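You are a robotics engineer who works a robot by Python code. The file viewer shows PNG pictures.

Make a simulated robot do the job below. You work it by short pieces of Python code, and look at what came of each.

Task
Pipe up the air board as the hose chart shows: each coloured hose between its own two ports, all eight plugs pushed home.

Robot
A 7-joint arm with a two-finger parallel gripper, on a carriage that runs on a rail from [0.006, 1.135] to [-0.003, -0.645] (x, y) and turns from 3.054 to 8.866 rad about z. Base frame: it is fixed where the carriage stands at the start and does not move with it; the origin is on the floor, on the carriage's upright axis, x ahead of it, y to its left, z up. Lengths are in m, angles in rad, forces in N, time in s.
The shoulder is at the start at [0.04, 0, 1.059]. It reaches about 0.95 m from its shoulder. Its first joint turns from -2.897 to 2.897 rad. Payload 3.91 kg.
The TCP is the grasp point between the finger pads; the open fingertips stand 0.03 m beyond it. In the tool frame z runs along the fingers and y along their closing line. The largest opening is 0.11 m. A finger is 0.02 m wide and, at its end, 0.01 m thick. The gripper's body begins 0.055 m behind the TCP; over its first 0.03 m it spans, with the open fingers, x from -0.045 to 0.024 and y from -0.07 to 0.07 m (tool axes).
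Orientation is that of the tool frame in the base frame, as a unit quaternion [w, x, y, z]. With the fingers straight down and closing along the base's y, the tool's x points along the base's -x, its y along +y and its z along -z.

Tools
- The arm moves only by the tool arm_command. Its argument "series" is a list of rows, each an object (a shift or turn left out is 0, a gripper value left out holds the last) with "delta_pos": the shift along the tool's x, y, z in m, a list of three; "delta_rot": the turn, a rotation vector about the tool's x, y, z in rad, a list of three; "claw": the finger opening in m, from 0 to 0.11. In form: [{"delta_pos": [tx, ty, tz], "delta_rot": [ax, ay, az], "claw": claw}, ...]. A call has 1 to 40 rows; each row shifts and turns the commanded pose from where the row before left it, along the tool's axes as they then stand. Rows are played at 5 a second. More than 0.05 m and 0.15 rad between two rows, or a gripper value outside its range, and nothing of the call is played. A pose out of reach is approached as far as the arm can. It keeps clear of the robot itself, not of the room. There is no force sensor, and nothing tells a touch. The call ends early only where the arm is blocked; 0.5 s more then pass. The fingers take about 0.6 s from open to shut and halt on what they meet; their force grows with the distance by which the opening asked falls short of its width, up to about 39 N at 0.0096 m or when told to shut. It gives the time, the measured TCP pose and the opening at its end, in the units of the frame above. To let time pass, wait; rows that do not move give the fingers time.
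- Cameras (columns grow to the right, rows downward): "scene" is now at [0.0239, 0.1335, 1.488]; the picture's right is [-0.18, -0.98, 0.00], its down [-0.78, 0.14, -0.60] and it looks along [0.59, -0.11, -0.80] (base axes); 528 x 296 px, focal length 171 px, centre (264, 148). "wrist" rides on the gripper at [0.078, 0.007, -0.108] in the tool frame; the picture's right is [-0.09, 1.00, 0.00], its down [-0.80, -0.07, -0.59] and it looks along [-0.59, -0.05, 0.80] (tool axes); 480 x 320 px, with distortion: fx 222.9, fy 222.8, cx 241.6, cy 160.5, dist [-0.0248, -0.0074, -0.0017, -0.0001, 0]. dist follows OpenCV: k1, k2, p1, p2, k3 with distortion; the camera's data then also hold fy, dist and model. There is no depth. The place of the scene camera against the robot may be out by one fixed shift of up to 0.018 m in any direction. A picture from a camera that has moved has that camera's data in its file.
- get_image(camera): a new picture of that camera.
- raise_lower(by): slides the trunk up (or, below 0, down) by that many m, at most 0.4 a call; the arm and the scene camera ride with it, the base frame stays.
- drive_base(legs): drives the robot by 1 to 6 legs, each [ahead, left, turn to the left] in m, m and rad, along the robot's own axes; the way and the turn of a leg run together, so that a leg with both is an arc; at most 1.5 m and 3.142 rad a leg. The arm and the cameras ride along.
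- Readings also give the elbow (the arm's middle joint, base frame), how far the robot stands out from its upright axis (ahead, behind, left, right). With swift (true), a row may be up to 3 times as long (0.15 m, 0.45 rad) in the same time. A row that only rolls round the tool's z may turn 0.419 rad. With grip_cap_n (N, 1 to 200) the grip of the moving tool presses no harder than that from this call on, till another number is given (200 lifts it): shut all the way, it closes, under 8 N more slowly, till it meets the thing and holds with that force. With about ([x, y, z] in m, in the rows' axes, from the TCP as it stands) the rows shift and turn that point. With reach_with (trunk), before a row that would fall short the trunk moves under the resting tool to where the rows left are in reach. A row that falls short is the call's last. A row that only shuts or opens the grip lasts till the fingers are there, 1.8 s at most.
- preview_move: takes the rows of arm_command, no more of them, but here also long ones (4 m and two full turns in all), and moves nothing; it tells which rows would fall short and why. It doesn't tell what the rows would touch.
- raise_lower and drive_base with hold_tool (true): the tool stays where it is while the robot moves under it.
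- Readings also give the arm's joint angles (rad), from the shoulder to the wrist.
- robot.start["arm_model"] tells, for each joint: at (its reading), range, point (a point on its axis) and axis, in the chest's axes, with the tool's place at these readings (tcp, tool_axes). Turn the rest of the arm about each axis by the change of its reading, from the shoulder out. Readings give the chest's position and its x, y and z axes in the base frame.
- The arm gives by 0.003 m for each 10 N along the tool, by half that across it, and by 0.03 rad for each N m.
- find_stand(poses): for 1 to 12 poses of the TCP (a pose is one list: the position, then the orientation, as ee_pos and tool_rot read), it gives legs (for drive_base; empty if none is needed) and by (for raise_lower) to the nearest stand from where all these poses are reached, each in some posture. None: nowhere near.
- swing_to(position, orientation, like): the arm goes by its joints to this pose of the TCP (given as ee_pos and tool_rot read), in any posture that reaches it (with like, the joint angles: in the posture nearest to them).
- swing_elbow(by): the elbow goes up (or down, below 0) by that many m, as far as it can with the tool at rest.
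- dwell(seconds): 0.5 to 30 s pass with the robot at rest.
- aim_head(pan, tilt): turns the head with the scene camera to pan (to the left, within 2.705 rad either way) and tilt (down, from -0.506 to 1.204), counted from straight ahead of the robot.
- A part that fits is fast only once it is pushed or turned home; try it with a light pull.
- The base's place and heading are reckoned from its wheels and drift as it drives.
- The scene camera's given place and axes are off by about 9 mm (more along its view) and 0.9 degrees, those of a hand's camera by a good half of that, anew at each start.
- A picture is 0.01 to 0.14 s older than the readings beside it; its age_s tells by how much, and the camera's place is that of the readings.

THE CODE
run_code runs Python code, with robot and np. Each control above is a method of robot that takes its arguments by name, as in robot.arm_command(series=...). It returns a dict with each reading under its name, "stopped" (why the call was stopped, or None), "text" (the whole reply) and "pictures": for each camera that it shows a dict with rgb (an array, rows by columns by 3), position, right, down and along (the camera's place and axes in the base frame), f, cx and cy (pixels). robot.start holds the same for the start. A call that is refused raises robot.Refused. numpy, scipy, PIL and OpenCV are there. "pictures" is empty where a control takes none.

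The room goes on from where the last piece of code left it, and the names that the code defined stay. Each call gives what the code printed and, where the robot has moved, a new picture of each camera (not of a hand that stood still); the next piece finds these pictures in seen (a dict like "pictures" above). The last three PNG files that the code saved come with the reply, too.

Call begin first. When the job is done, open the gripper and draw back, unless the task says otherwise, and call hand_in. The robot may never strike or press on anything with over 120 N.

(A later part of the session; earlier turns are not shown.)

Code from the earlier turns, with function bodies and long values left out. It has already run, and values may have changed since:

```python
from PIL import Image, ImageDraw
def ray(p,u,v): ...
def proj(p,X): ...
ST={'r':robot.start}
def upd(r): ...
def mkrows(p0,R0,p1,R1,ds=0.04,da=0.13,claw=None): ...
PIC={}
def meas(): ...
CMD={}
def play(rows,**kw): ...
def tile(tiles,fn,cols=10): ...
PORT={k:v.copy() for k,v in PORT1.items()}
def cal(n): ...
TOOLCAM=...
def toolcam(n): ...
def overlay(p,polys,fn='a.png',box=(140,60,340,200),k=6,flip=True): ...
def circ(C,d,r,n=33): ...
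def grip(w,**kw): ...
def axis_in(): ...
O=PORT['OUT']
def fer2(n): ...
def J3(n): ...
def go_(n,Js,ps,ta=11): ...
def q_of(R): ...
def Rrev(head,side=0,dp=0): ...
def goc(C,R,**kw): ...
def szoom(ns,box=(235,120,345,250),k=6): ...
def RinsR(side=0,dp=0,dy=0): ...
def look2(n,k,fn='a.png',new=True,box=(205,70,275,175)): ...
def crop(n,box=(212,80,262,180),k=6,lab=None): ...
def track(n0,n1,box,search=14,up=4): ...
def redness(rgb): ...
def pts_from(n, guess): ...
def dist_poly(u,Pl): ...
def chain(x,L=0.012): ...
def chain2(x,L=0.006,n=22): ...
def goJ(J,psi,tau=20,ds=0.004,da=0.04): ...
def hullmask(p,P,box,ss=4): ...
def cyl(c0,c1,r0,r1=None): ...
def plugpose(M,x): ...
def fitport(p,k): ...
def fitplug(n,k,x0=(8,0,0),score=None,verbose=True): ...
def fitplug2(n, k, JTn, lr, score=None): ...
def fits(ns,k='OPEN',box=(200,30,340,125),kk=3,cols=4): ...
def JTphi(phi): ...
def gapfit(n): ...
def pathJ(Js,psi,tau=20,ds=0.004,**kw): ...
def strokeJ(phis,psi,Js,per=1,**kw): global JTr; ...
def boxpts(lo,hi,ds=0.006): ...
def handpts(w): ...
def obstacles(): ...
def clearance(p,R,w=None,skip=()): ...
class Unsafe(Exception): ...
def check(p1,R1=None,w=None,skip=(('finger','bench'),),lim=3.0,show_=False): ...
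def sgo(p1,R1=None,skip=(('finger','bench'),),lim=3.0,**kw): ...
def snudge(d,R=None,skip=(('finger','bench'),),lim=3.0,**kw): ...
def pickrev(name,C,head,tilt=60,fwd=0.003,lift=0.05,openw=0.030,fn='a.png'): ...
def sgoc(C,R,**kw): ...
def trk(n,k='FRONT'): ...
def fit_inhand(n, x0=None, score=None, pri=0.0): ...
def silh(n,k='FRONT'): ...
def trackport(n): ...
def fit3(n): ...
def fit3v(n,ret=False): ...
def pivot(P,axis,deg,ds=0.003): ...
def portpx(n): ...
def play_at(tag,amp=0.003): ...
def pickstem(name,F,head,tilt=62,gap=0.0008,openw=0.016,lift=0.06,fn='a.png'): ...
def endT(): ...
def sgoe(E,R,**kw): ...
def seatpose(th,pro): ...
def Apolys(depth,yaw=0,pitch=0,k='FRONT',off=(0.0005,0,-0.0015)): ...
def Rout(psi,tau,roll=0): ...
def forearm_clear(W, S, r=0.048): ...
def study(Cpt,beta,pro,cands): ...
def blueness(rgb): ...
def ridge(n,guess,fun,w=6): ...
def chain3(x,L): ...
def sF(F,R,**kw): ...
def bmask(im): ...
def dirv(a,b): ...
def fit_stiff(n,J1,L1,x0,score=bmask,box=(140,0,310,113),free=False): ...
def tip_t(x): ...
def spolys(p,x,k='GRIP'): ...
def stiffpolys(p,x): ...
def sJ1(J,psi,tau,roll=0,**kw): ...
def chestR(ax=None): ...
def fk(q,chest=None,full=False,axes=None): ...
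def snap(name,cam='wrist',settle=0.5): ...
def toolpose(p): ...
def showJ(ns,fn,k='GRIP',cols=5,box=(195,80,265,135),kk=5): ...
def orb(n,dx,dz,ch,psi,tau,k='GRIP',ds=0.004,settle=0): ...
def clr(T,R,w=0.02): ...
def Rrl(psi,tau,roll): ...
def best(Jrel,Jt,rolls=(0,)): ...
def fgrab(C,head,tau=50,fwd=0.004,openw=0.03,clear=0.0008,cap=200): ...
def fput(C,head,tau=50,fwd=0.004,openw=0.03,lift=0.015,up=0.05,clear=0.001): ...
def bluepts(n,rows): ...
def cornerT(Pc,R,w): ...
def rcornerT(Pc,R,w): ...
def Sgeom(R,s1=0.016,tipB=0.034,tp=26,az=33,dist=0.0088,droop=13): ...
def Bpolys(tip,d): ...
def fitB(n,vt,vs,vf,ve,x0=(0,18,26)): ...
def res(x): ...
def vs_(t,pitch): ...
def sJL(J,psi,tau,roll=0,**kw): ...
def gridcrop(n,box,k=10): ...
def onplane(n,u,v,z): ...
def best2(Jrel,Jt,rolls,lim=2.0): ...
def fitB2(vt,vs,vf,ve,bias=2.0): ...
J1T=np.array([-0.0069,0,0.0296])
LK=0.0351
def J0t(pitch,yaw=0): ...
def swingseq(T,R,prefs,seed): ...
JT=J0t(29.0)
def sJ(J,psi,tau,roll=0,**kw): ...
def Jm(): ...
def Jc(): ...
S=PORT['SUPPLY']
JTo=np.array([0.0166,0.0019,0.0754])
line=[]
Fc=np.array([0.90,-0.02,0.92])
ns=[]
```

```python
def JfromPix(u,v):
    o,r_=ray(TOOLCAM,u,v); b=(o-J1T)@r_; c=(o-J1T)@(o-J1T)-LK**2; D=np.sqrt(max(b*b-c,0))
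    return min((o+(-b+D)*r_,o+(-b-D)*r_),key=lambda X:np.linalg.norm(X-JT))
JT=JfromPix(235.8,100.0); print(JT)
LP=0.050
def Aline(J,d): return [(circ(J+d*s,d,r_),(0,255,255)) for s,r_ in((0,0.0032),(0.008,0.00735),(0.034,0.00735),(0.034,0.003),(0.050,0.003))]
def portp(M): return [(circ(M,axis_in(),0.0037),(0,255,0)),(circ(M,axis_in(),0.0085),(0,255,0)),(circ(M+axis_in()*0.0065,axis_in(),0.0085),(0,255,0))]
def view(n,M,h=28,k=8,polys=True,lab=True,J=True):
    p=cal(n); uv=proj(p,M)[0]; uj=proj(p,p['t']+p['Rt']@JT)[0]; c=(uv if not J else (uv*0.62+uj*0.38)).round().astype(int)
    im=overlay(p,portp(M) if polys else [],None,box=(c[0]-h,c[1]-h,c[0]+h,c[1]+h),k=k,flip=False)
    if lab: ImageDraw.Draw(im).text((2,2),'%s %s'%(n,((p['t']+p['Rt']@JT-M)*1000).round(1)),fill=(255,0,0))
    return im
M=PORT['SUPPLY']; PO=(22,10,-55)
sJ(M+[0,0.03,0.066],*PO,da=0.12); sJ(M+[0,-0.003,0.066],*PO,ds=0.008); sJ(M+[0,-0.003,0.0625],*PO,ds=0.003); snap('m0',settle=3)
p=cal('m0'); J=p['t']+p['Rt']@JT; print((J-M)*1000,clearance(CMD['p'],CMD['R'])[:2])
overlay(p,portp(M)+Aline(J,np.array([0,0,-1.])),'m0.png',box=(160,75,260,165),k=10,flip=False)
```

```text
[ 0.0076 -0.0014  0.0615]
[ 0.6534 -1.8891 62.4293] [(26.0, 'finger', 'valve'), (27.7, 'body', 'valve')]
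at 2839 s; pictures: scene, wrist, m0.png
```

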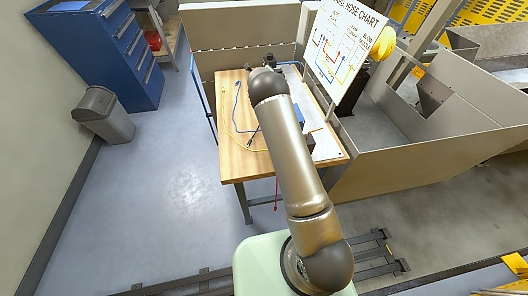

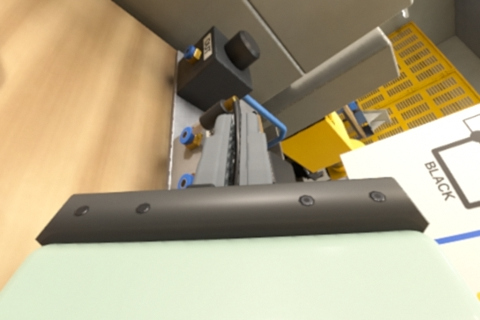

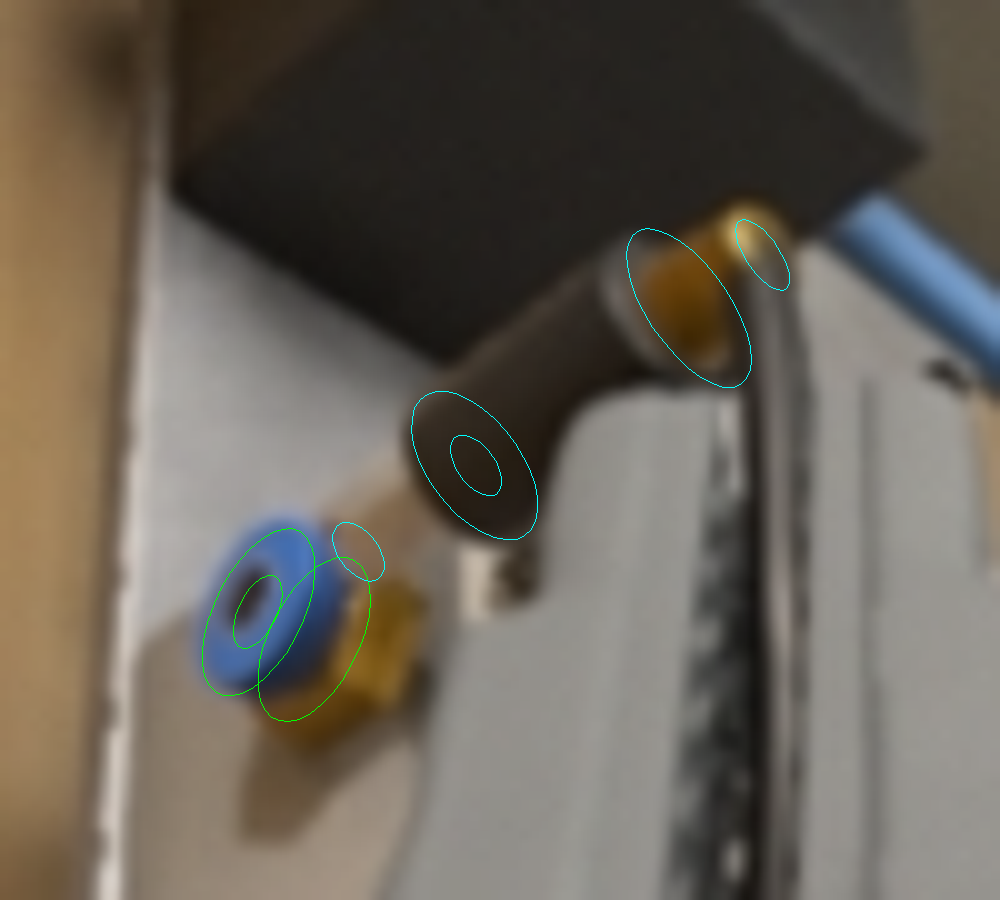

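```python
LP=0.051
def lodge(th,inter=1.5,E=(-6.0,10.3)):
    t=np.radians(th); u=np.array([np.sin(t),np.cos(t)]); w=np.array([np.cos(t),-np.sin(t)])
    if th<17: P=np.array([E[0]+3*np.cos(t),8.5+3*np.sin(t)])
    else: P=np.array(E)+(1.8/np.sin(t)-3)*w
    J=P+(LP*1000-inter)*u; return np.array([0,J[0],J[1]])/1000
def jpath(Js,POs,gain=0.3,ds=0.045):
    rows=[];p,R=CMD['p'],CMD['R']
    for J,po in zip(Js,POs):
        R1=Rout(*po); T=np.array(J)-R1@JT; c=clearance(T,R1)[0]
        if c[0]<1.5: raise Unsafe(str(c))
        rows+=mkrows(p,R,T,R1,ds,0.14); p,R=T,R1
    ok=play(rows)
    if not ok: raise Unsafe('stopped')
    pm,Rm=meas(); CMD['p']=p+gain*(pm-p); CMD['R']=R
ns=[]
def sn(n,settle=0): snap(n,settle=settle); ns.append(n)
jpath([M+[0,-0.003,0.0605],M+lodge(0)],[PO]*2); sn('m1')
for i,ths in enumerate([(8,16,25),(36,48),(60,72),(84,95)]):
    jpath([M+lodge(t,2.0) for t in ths],[PO]*len(ths)); sn('m%d'%(i+2))
tile([view(n,M,h=42,k=6) for n in ns],'m1.png',3)
```

```text
at 2848 s; pictures: scene, wrist, m1.png
```

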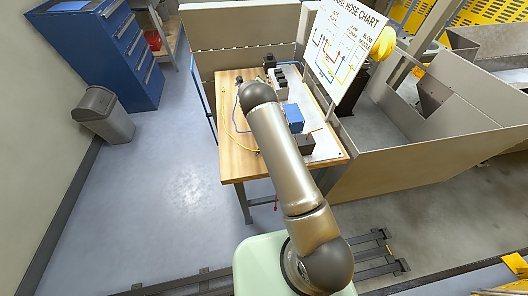

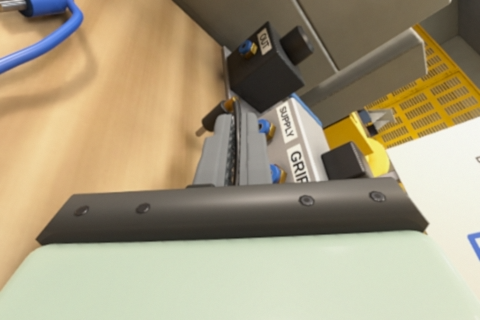

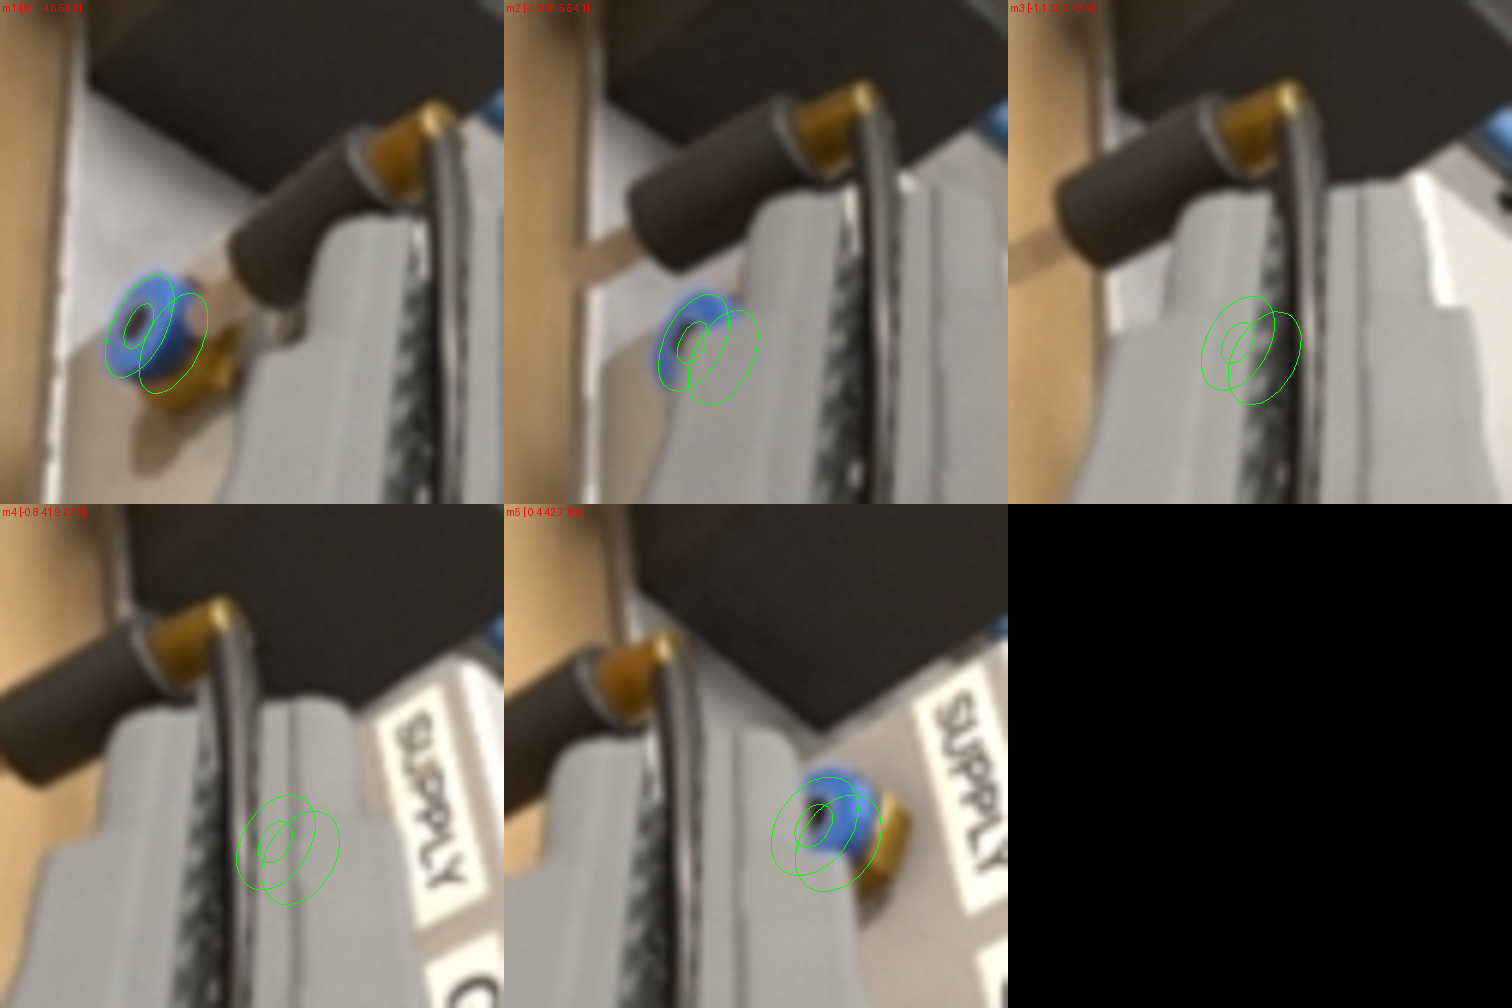

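```python
def hang(M,PO,x0=0.0,y0=-3.0,wait=3.0):
    jpath([M+[x0/1e3,0.03,0.05],M+[x0/1e3,0.022,0.068],M+[x0/1e3,0.008,0.068]],[PO]*3,ds=0.012)
    jpath([M+[x0/1e3,y0/1e3,0.064]],[PO],ds=0.004,gain=0.6); jpath([M+[x0/1e3,y0/1e3,0.063]],[PO],gain=0.6); upd(robot.dwell(seconds=wait))
PO=(18,10,-10); sJ(M+[0,0.04,0.04],*PO,da=0.12); hang(M,PO); ns=[]
sn('m0')
jpath([M+[0,-0.003,0.0595],M+lodge(0,3.5)],[PO]*2); sn('m1')
for i,ths in enumerate([(8,16,25),(36,48),(60,72),(84,95)]):
    jpath([M+lodge(t,4.5) for t in ths],[PO]*len(ths)); sn('m%d'%(i+2))
tile([view(n,M,h=42,k=6) for n in ns],'m2.png',3)
```

```text
at 2868 s; pictures: scene, wrist, m2.png
```

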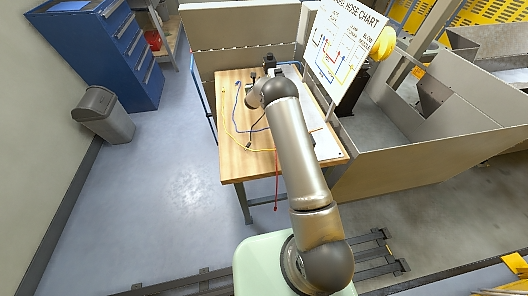

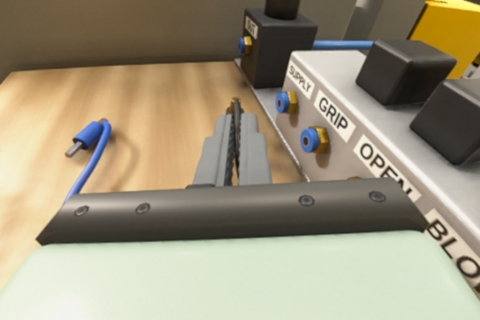

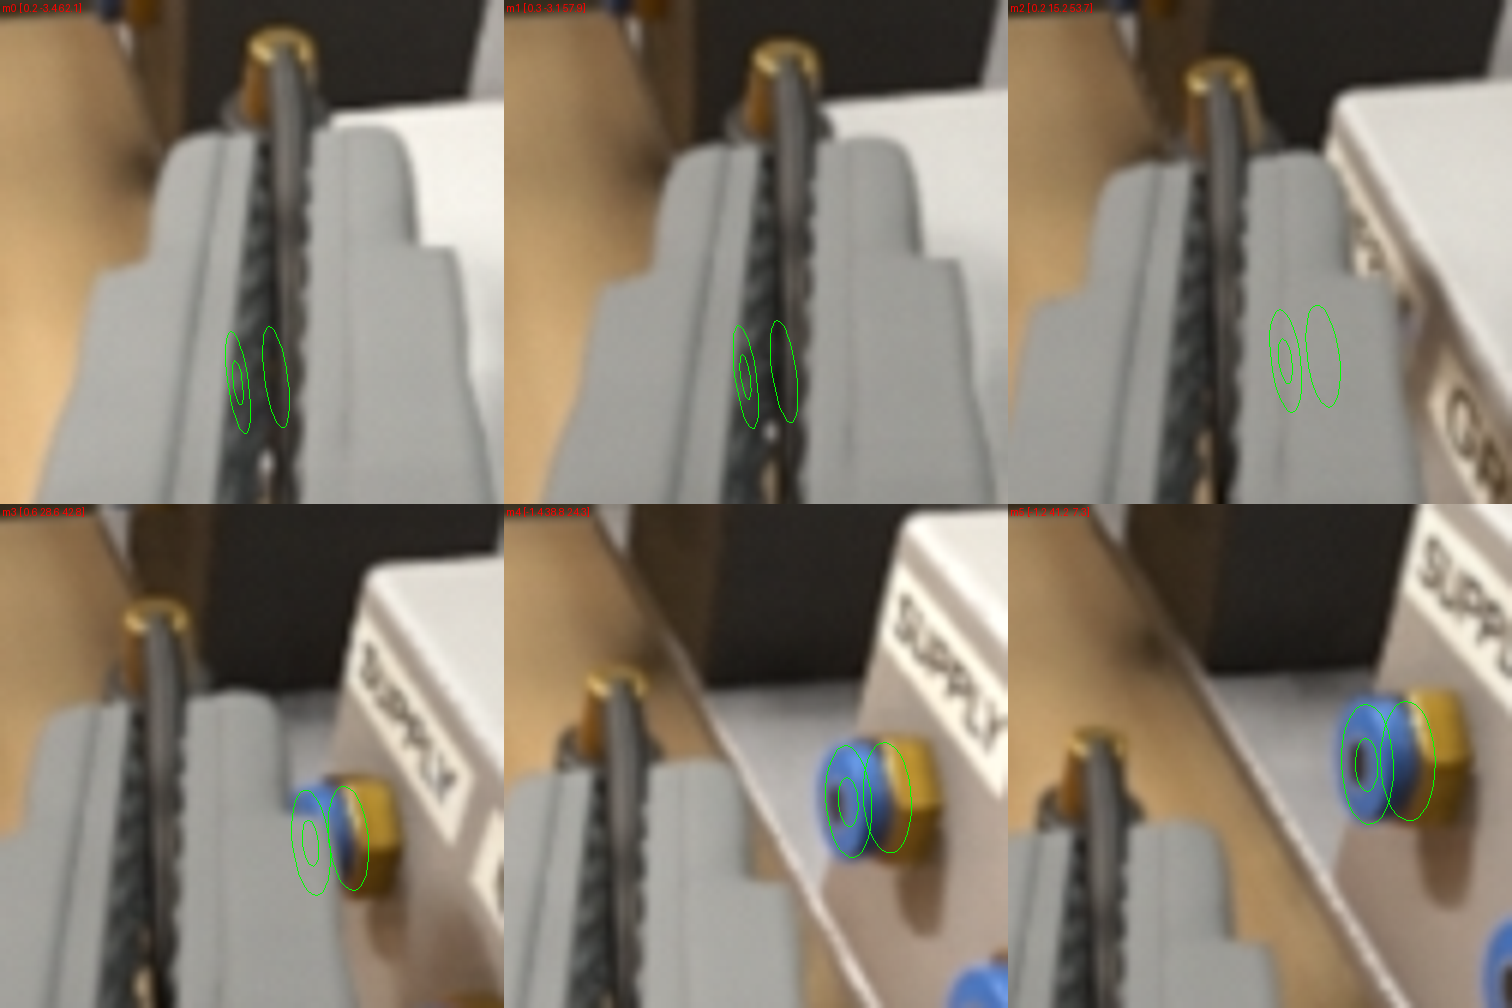

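```python
PO=(24,14,35); sJ(M+[0,0.045,0.05],*PO,da=0.12); hang(M,PO); ns=[]
sn('m0')
jpath([M+[0,-0.003,0.0595],M+lodge(0,2.5)],[PO]*2); sn('m1')
for i,(t,it) in enumerate([(8,3),(16,3.5),(23,4),(30,4.5),(37,5),(44,5.5),(51,6),(58,6.5)]):
    jpath([M+lodge(t,it)],[PO]); sn('m%d'%(i+2))
tile([view(n,M,h=22,k=7,J=False,polys=False) for n in ns],'m3.png',5)
for n in ns: p=cal(n); print(n,((p['t']+p['Rt']@JT-M)*1000).round(1))
```

```text
m0 [-0.2 -3.  62.4]
m1 [ 0.8 -3.3 56.8]
m2 [ 0.9  2.  56.4]
m3 [ 0.3  9.9 54. ]
m4 [ 1.2 14.1 53.1]
m5 [-0.6 16.8 50.2]
m6 [-0.6 21.  47.6]
m7 [-0.1 24.4 43.1]
m8 [ 0.1 27.2 38.9]
m9 [ 0.4 31.1 34.9]
at 2884 s; pictures: scene, wrist, m3.png
```

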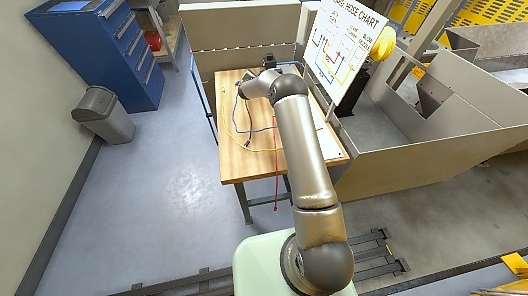

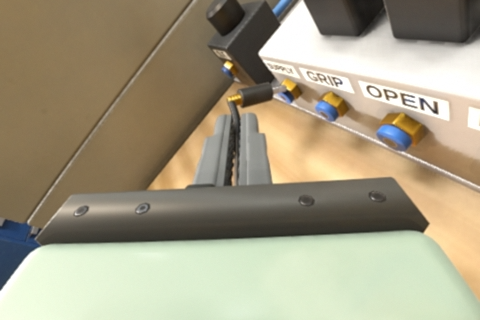

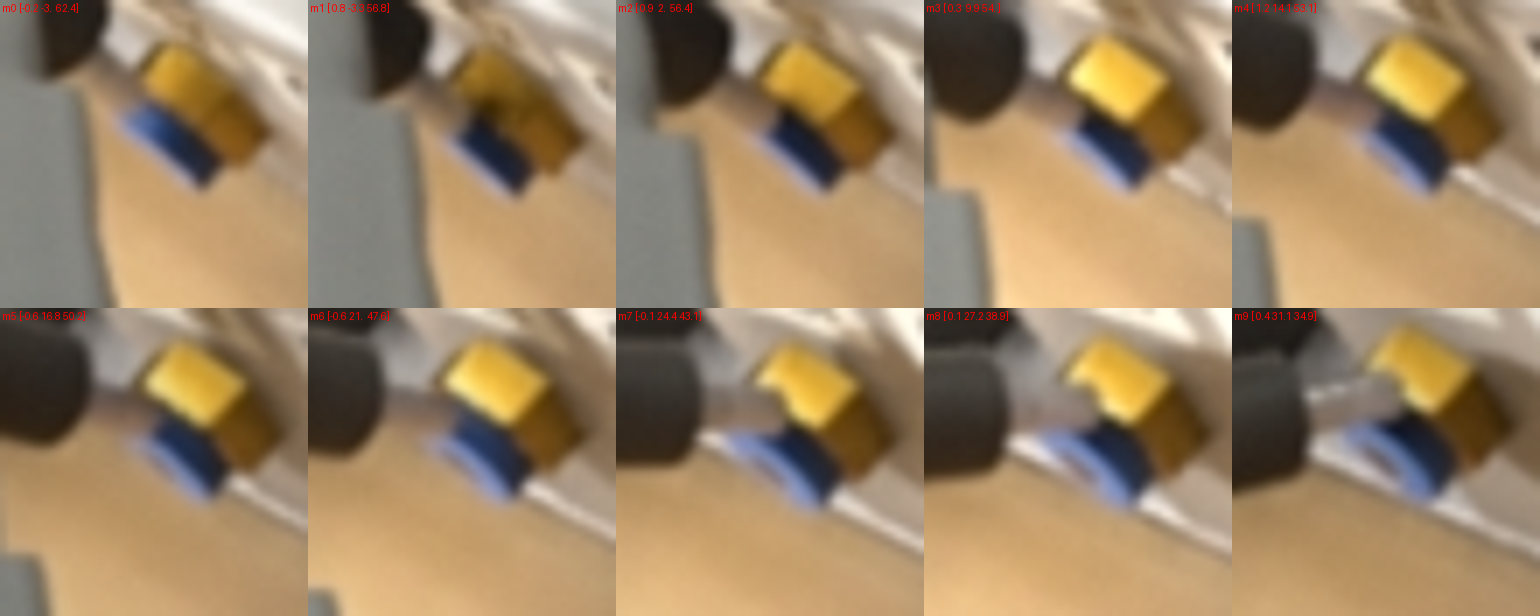

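```python
ns=[]
for i,(t,it) in enumerate([(66,6.5),(74,6.5),(82,6.5),(90,6.5),(96,6.5)]):
    jpath([M+lodge(t,it)],[PO]); sn('n%d'%i)
tile([view(n,M,h=40,k=5,polys=False) for n in ['m9']+ns],'n1.png',3)
for n in ns: p=cal(n); print(n,((p['t']+p['Rt']@JT-M)*1000).round(1))
print(clearance(CMD['p'],CMD['R'])[:3])
```

```text
n0 [ 1.1 33.1 31.4]
n1 [-0.2 35.4 23.4]
n2 [ 0.4 36.9 18.7]
n3 [-0.4 38.7 10.5]
n4 [-0.4 38.3  5.8]
[(28.5, 'body', 'bench'), (34.8, 'body', 'cBLOW'), (40.0, 'finger', 'cGRIP')]
at 2887 s; pictures: scene, wrist, n1.png
```

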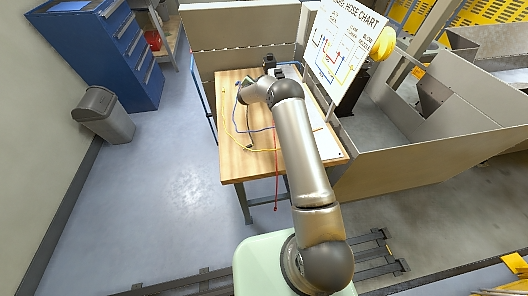

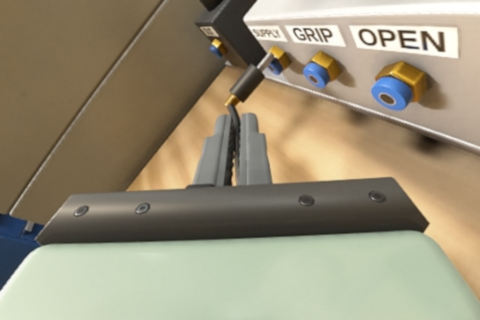

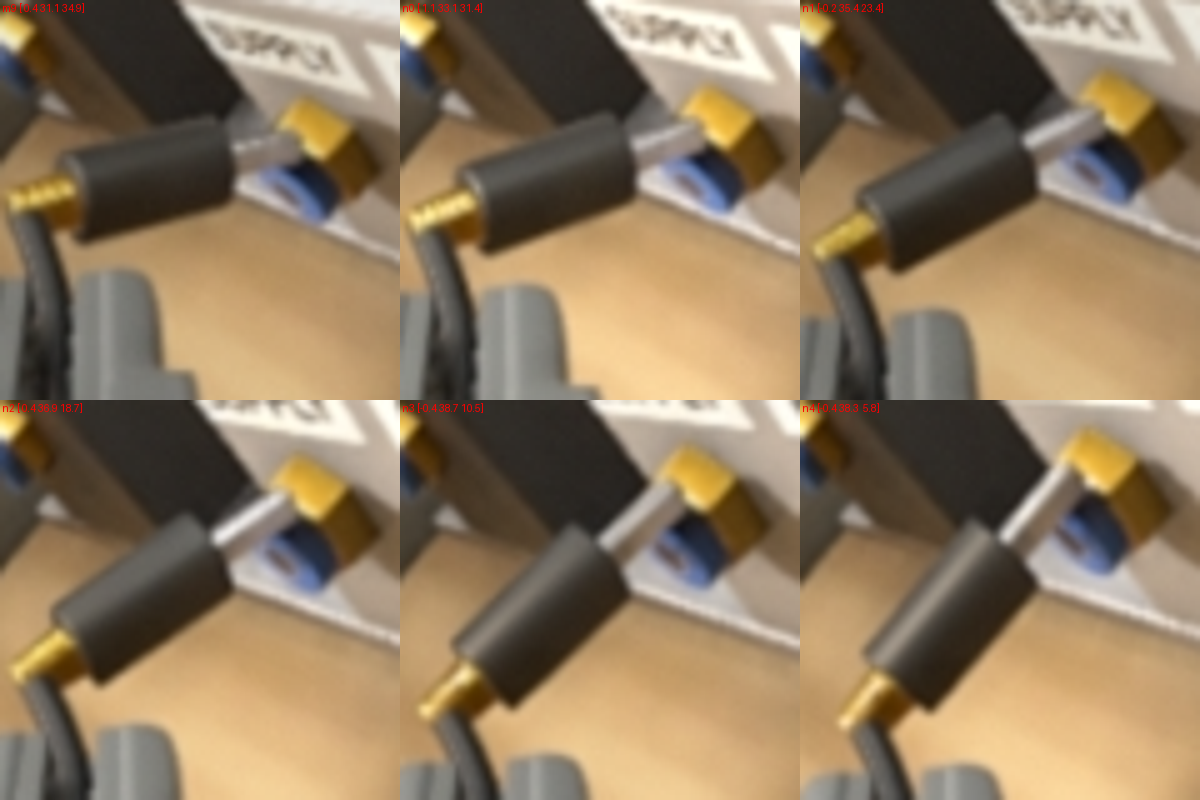

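```python
p=toolcam('n4')
pts=[(np.array([J1T+dirv(25,0)*s]),(0,255,0)) for s in np.arange(0,0.0351,0.005)]
tile([gridcrop('n4',(215,85,255,150),k=14),overlay(p,pts,None,box=(215,85,255,150),k=14,flip=False)],'n4z.png',2)
```

```text
at 2887 s; pictures: n4z.png
```

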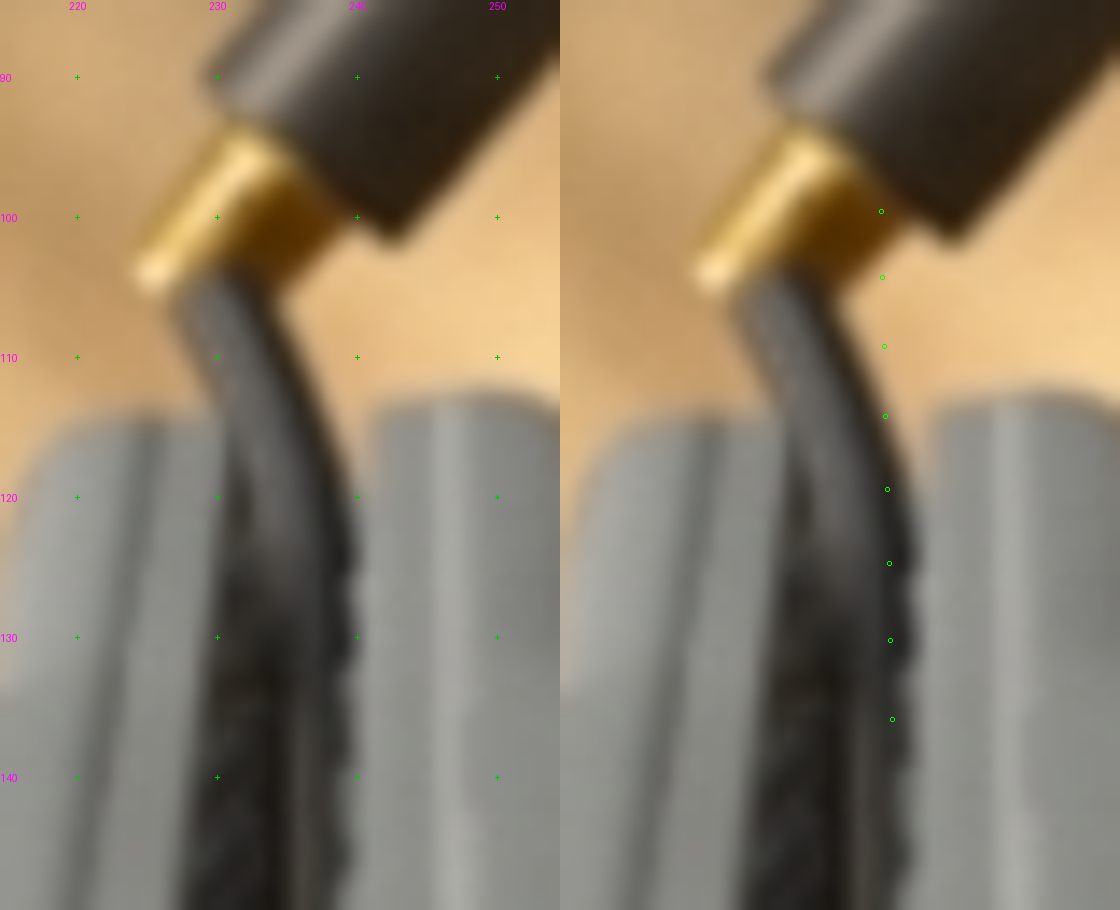

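```python
import time
M=PORT['SUPPLY']; PO=(24,14,35)
snap('z0')
print(((Jm()-M)*1000).round(1), ((Jc()-M)*1000).round(1))
view('z0',M,h=45,k=8).save('a.png')
from PIL import Image
Image.fromarray(PIC['z0']['rgb'] if 'rgb' in PIC['z0'] else PIC['z0']['wrist']['rgb']).resize((1440,960),Image.BICUBIC).save('b.png')
```

```text
[-0.4 38.3  5.8] [-0.1 38.4  6.5]
at 2888 s; pictures: scene, wrist, a.png, b.png
```

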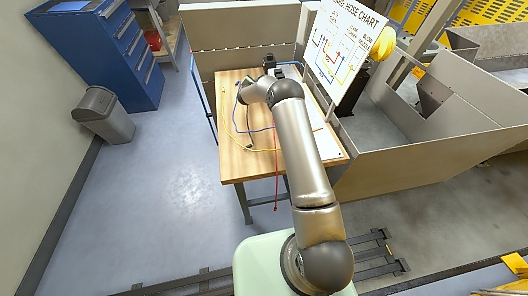

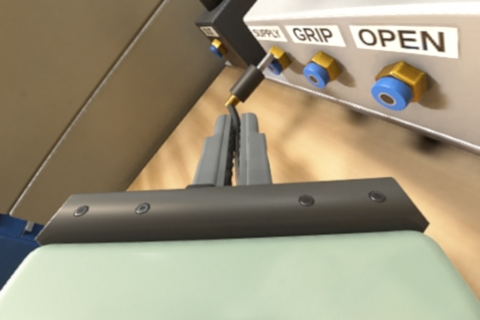

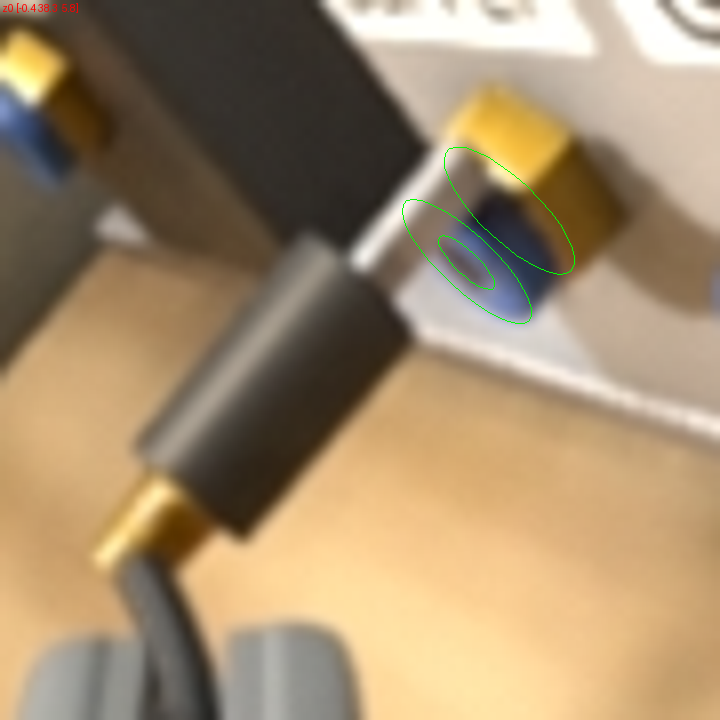

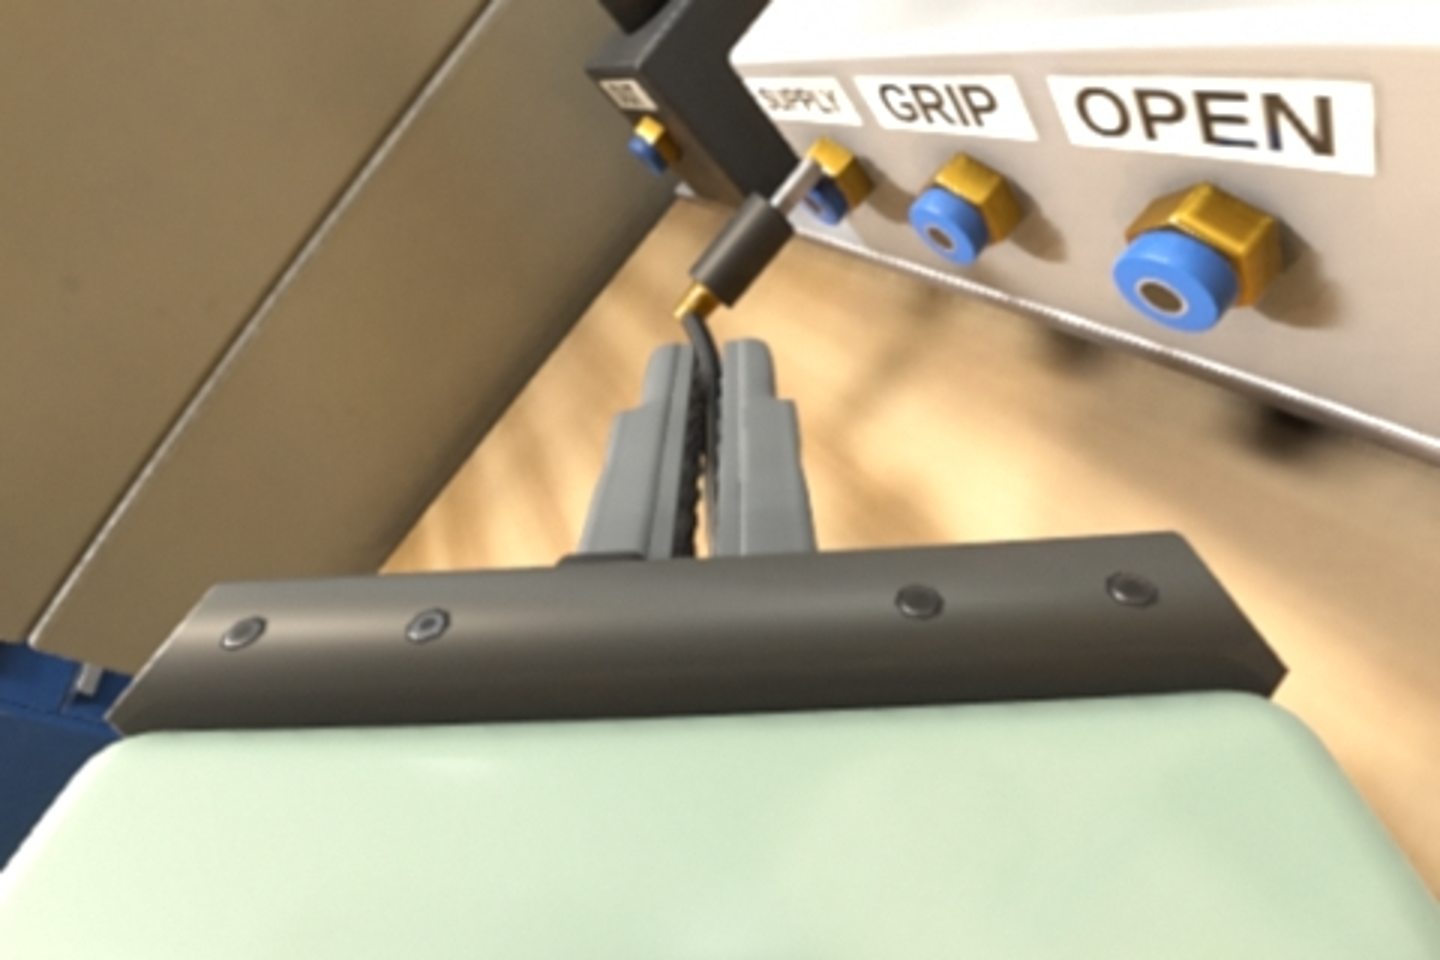

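```python
ns=[]
for J in ([0,0.043,0.0058],[0,0.0455,-0.020]):
    R1=Rout(*PO); print(clearance(M+np.array(J)-R1@JT,R1)[:2])
jpath([M+[0,0.0415,0.0058]],[PO],gain=0.0); sn('y1')
jpath([M+[0,0.0450,-0.020]],[PO],gain=0.0); sn('y2')
tile([view(n,M,h=40,k=7) for n in ns],'a.png',2)
```

```text
[(27.7, 'body', 'bench'), (39.1, 'body', 'cBLOW')]
[(1.9, 'body', 'bench'), (17.7, 'finger', 'bench')]
at 2889 s; pictures: scene, wrist, a.png
```

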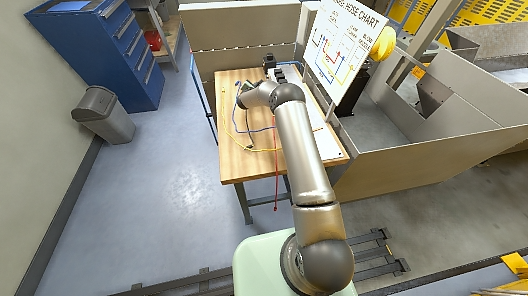

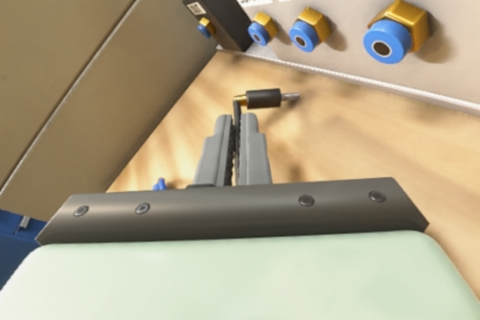

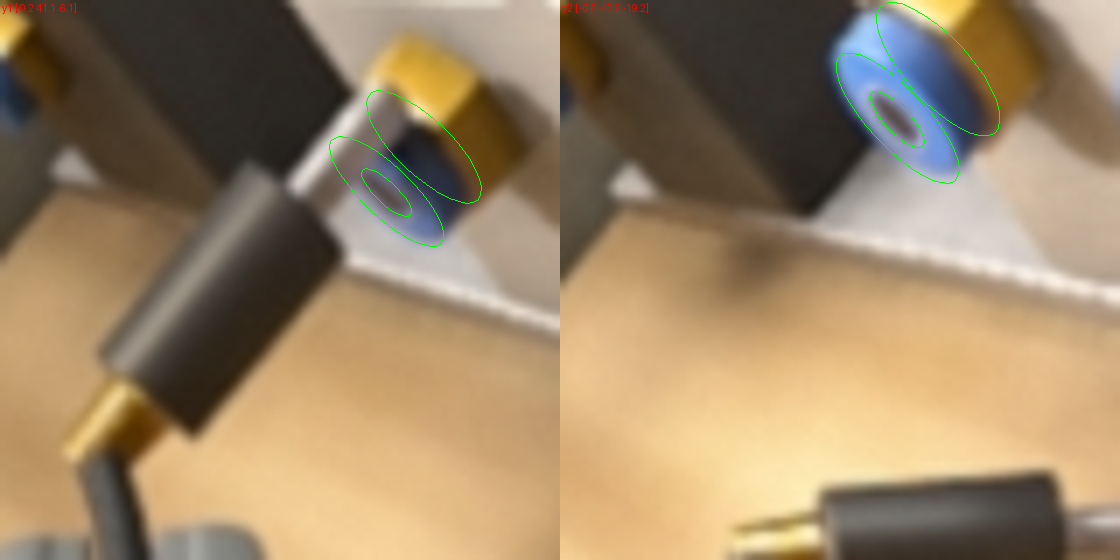

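```python
ns=[]
jpath([M+[0,0.045,0.03],M+[0,0.035,0.05]],[PO]*2,ds=0.015); upd(robot.dwell(seconds=2)); sn('y3')
p=toolcam('y3'); print(proj(p,JT), proj(p,J1T))
ims=[overlay(toolcam(n),[(np.array([J1T,JT]),(255,0,0))],None,box=(215,80,275,135),k=12,flip=False) for n in ('y2','y3')]
tile(ims,'a.png',2)
```

```text
[[235.8 100. ]] [[238.2497 135.881 ]]
at 2894 s; pictures: scene, wrist, a.png
```

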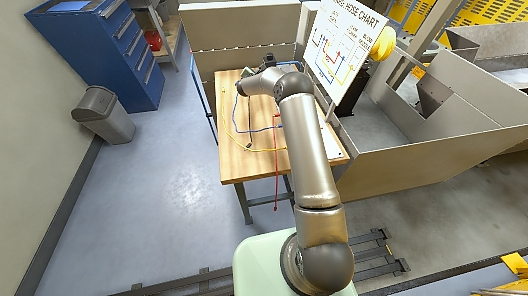

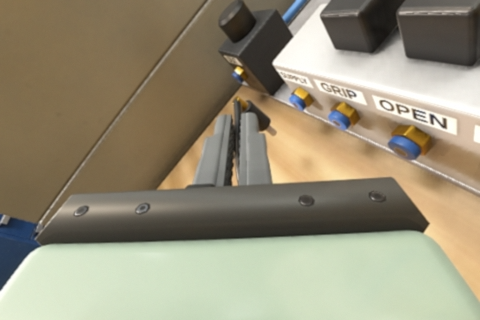

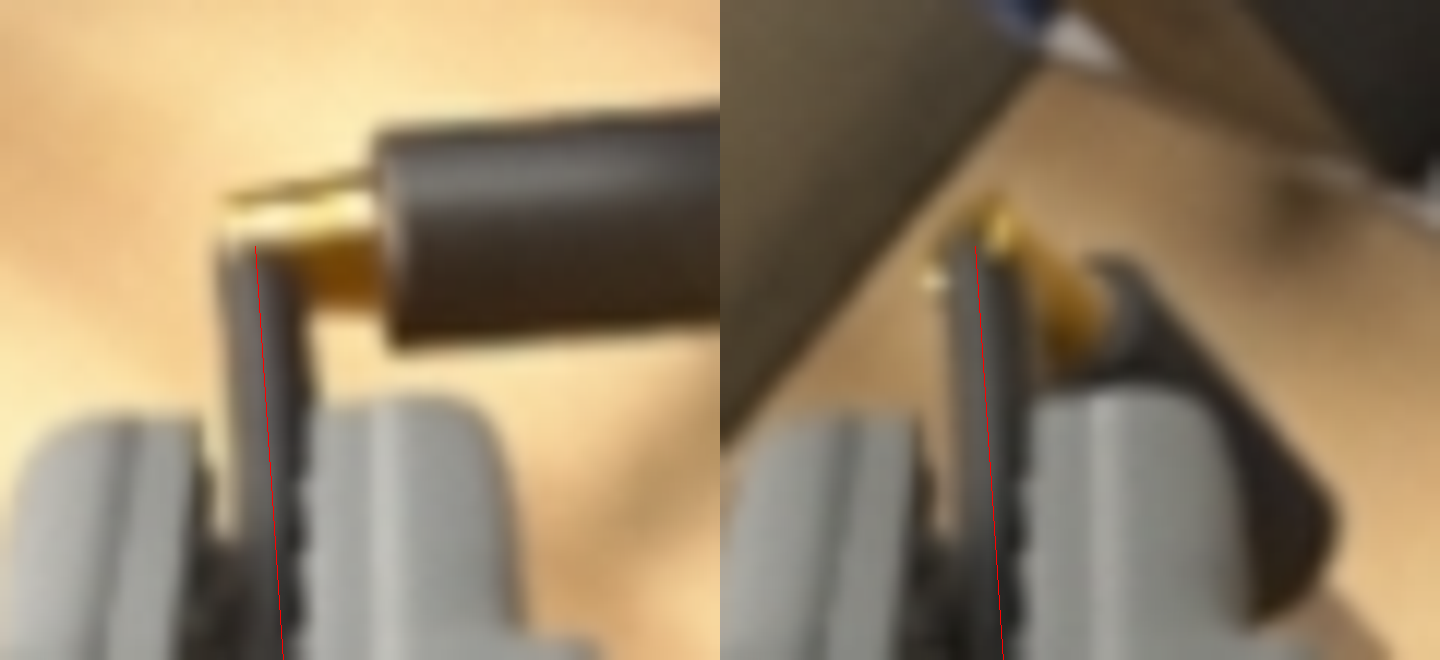

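```python
def cyl_sil(p,A,B,r):
    d=(B-A)/np.linalg.norm(B-A); o=p['position'] if 'position' in p else p['pos']; n=np.cross(d,A-o); n/=np.linalg.norm(n)
    return [np.array([A+n*r,B+n*r]),np.array([A-n*r,B-n*r])]
p=cal('y1'); print(p.keys())
J=M+np.array([0,0.0448,0.0058]); ims=[]
for al in (-30,-15,0,15):
    a=np.radians(al); tip=M+np.array([0.0115*np.sin(a),-0.006,0.0115*np.cos(a)]); d=(tip-J)/np.linalg.norm(tip-J)
    pl=[(s,(0,255,255)) for s in cyl_sil(p,tip-0.016*d,tip,0.003)+cyl_sil(p,tip-0.042*d,tip-0.016*d,0.00735)]+[(circ(tip,d,0.003),(0,255,255))]+portp(M)
    uv=proj(p,M)[0].round().astype(int)
    im=overlay(p,pl,None,box=(uv[0]-34,uv[1]-26,uv[0]+18,uv[1]+34),k=9,flip=False); ImageDraw.Draw(im).text((2,2),str(al),fill=(255,0,0)); ims.append(im)
tile(ims,'a.png',2)
```

```text
dict_keys(['position', 'right', 'down', 'along', 'f', 'cx', 'cy', 'fy', 'dist', 'model', 'age_s', 'rgb', 'tcp', 'R', 'q', 'chest', 'axes', 'w', 't', 'Rt'])
at 2894 s; pictures: a.png
```

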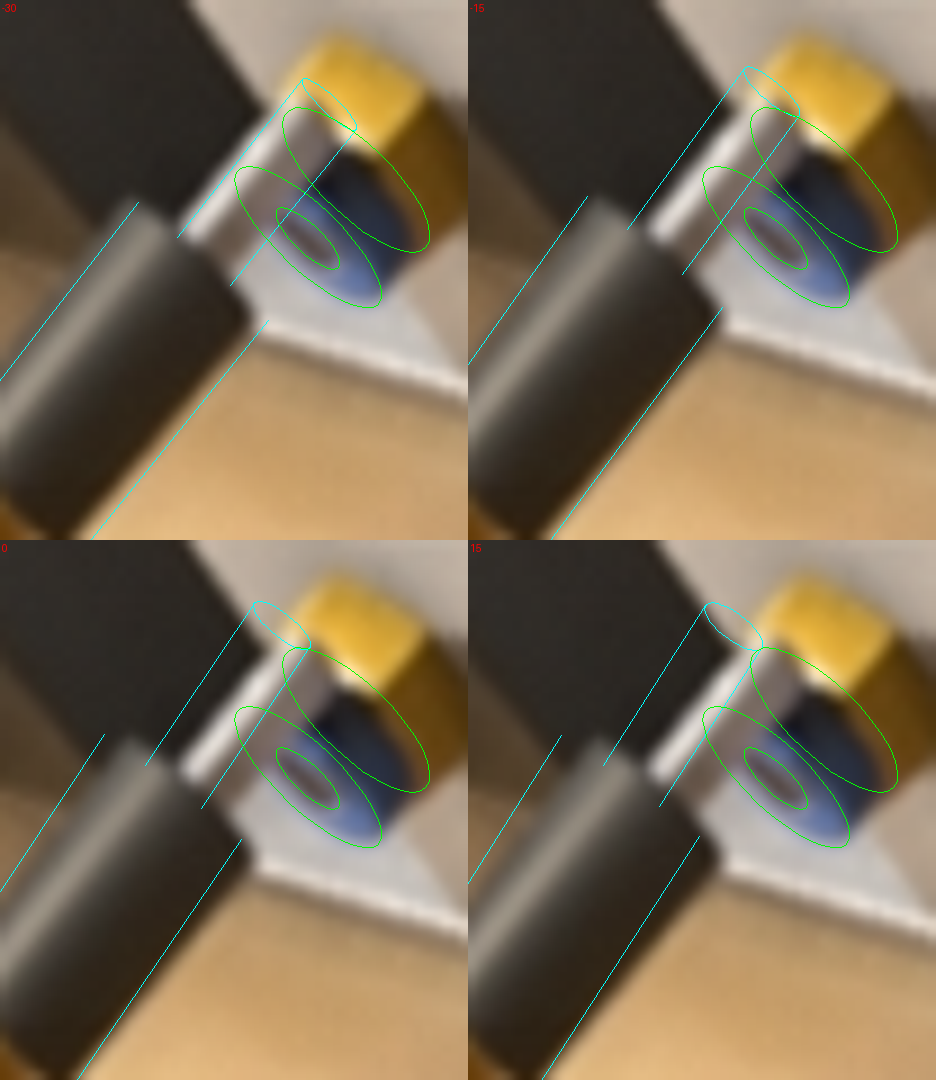

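```python
def lodgeview(n,M,th,als=(-15,0,15),k=8,inter=0):
    p=cal(n); J=M+lodge(th,0); L=lodge(th,LP*1000); ims=[]; uv=proj(p,M)[0].round().astype(int)
    for al in als:
        pl=portp(M)
        if al is not None:
            a=np.radians(al); tip=M+np.array([L[2]*np.sin(a),L[1],L[2]*np.cos(a)]); d=(tip-J)/np.linalg.norm(tip-J)
            pl=pl+[(s,(0,255,255)) for s in cyl_sil(p,tip-0.016*d,tip,0.003)+cyl_sil(p,tip-0.042*d,tip-0.016*d,0.00735)]+[(circ(tip,d,0.003),(0,255,255))]
        im=overlay(p,pl,None,box=(uv[0]-32,uv[1]-30,uv[0]+16,uv[1]+22),k=k,flip=False); ImageDraw.Draw(im).text((2,2),'%s th%d al%s %s'%(n,th,al,((p['t']+p['Rt']@JT-M)*1000).round(1)),fill=(255,0,0)); ims.append(im)
    return ims
x0=2.5; X0=np.array([x0/1e3,0,0])
hang(M,PO,x0=x0); sn('h0')
ims=[]
ths=[0,8,15,22,30,38,45,52,60,68,75,82,90]
for th in ths:
    inter=2.5+3.5*th/90
    jpath([M+X0+lodge(th,inter)],[PO])
    if th in (30,60,90): sn('h%d'%th); ims+=lodgeview('h%d'%th,M,th)
tile(ims,'a.png',3)
```

```text
at 2911 s; pictures: scene, wrist, a.png
```

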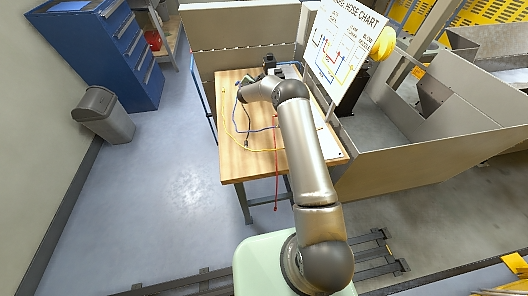

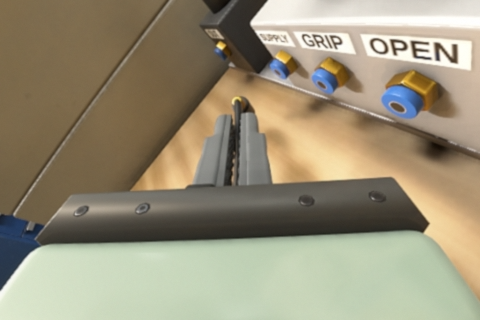

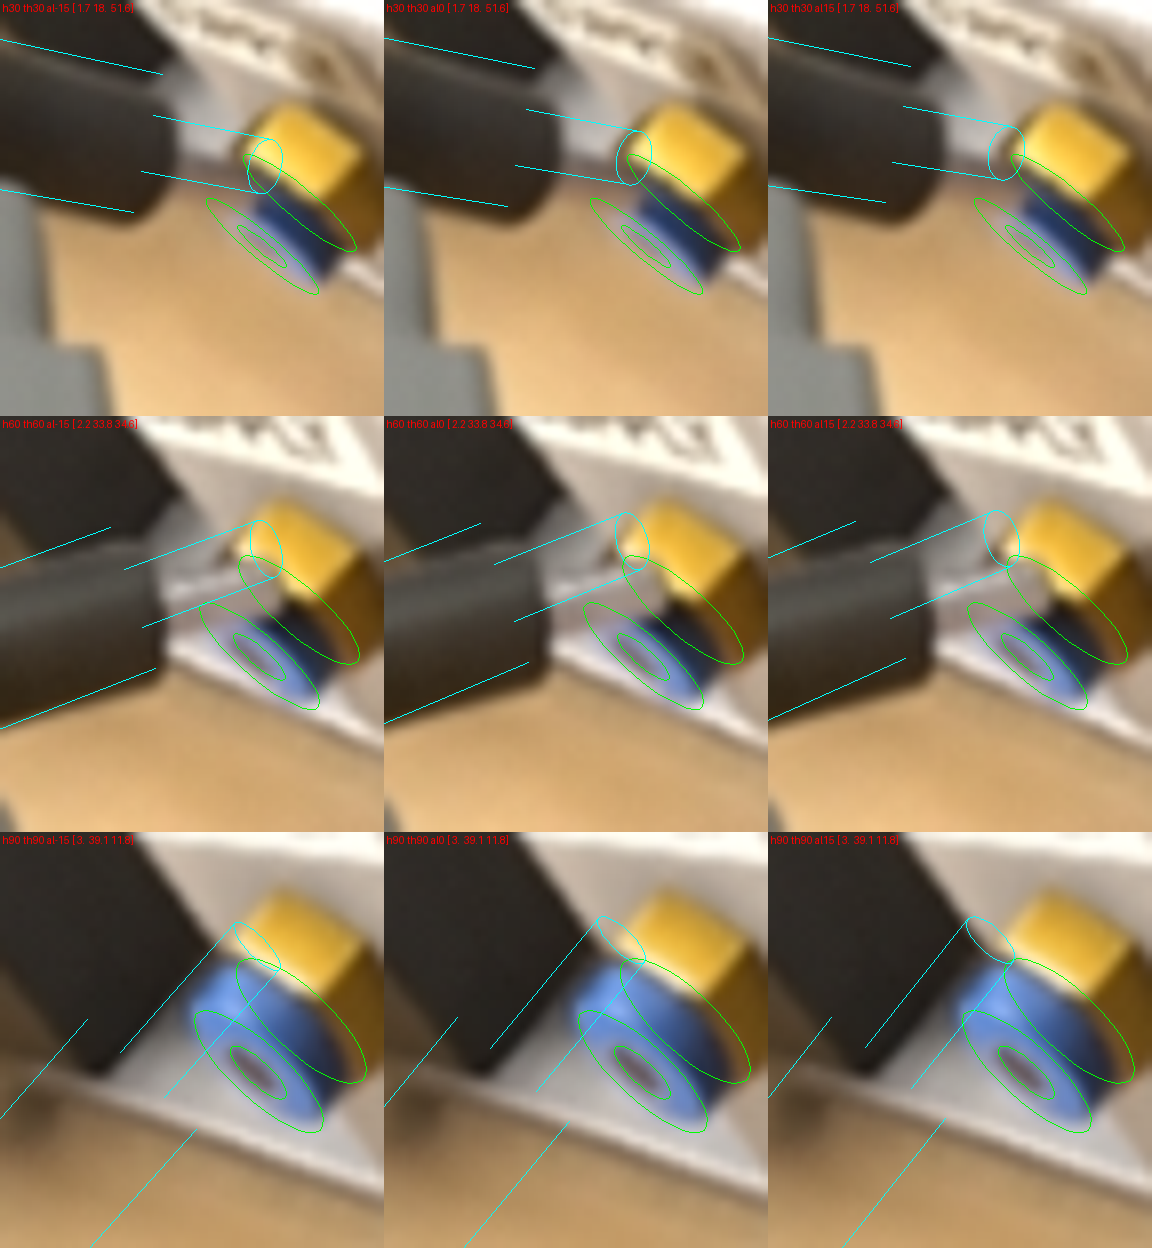

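```python
x0=5.5; X0=np.array([x0/1e3,0,0])
hang(M,PO,x0=x0); sn('h00')
p=cal('h00'); J=p['t']+p['Rt']@JT; d=np.array([0,0,-1.]); tip=J+LP*d
pl=portp(M)+[(s,(0,255,255)) for s in cyl_sil(p,tip-0.016*d,tip,0.003)+cyl_sil(p,tip-0.042*d,tip-0.016*d,0.00735)]+[(circ(tip,d,0.003),(0,255,255)),(circ(tip-0.016*d,d,0.00735),(0,255,255)),(circ(tip-0.042*d,d,0.00735),(0,255,255))]
tile([overlay(p,q,None,box=(222,85,302,155),k=8,flip=False) for q in ([],pl)],'b.png',2)
ims=[]
for th in [0,8,15,22,30,38,45,52,60]:
    inter=2.5+3.5*th/90
    jpath([M+X0+lodge(th,inter)],[PO])
    if th in (0,30,60): sn('h%d'%th); ims+=lodgeview('h%d'%th,M,th,als=(None,-15,15))
tile(ims,'a.png',3)
```

```text
at 2928 s; pictures: scene, wrist, b.png, a.png
```

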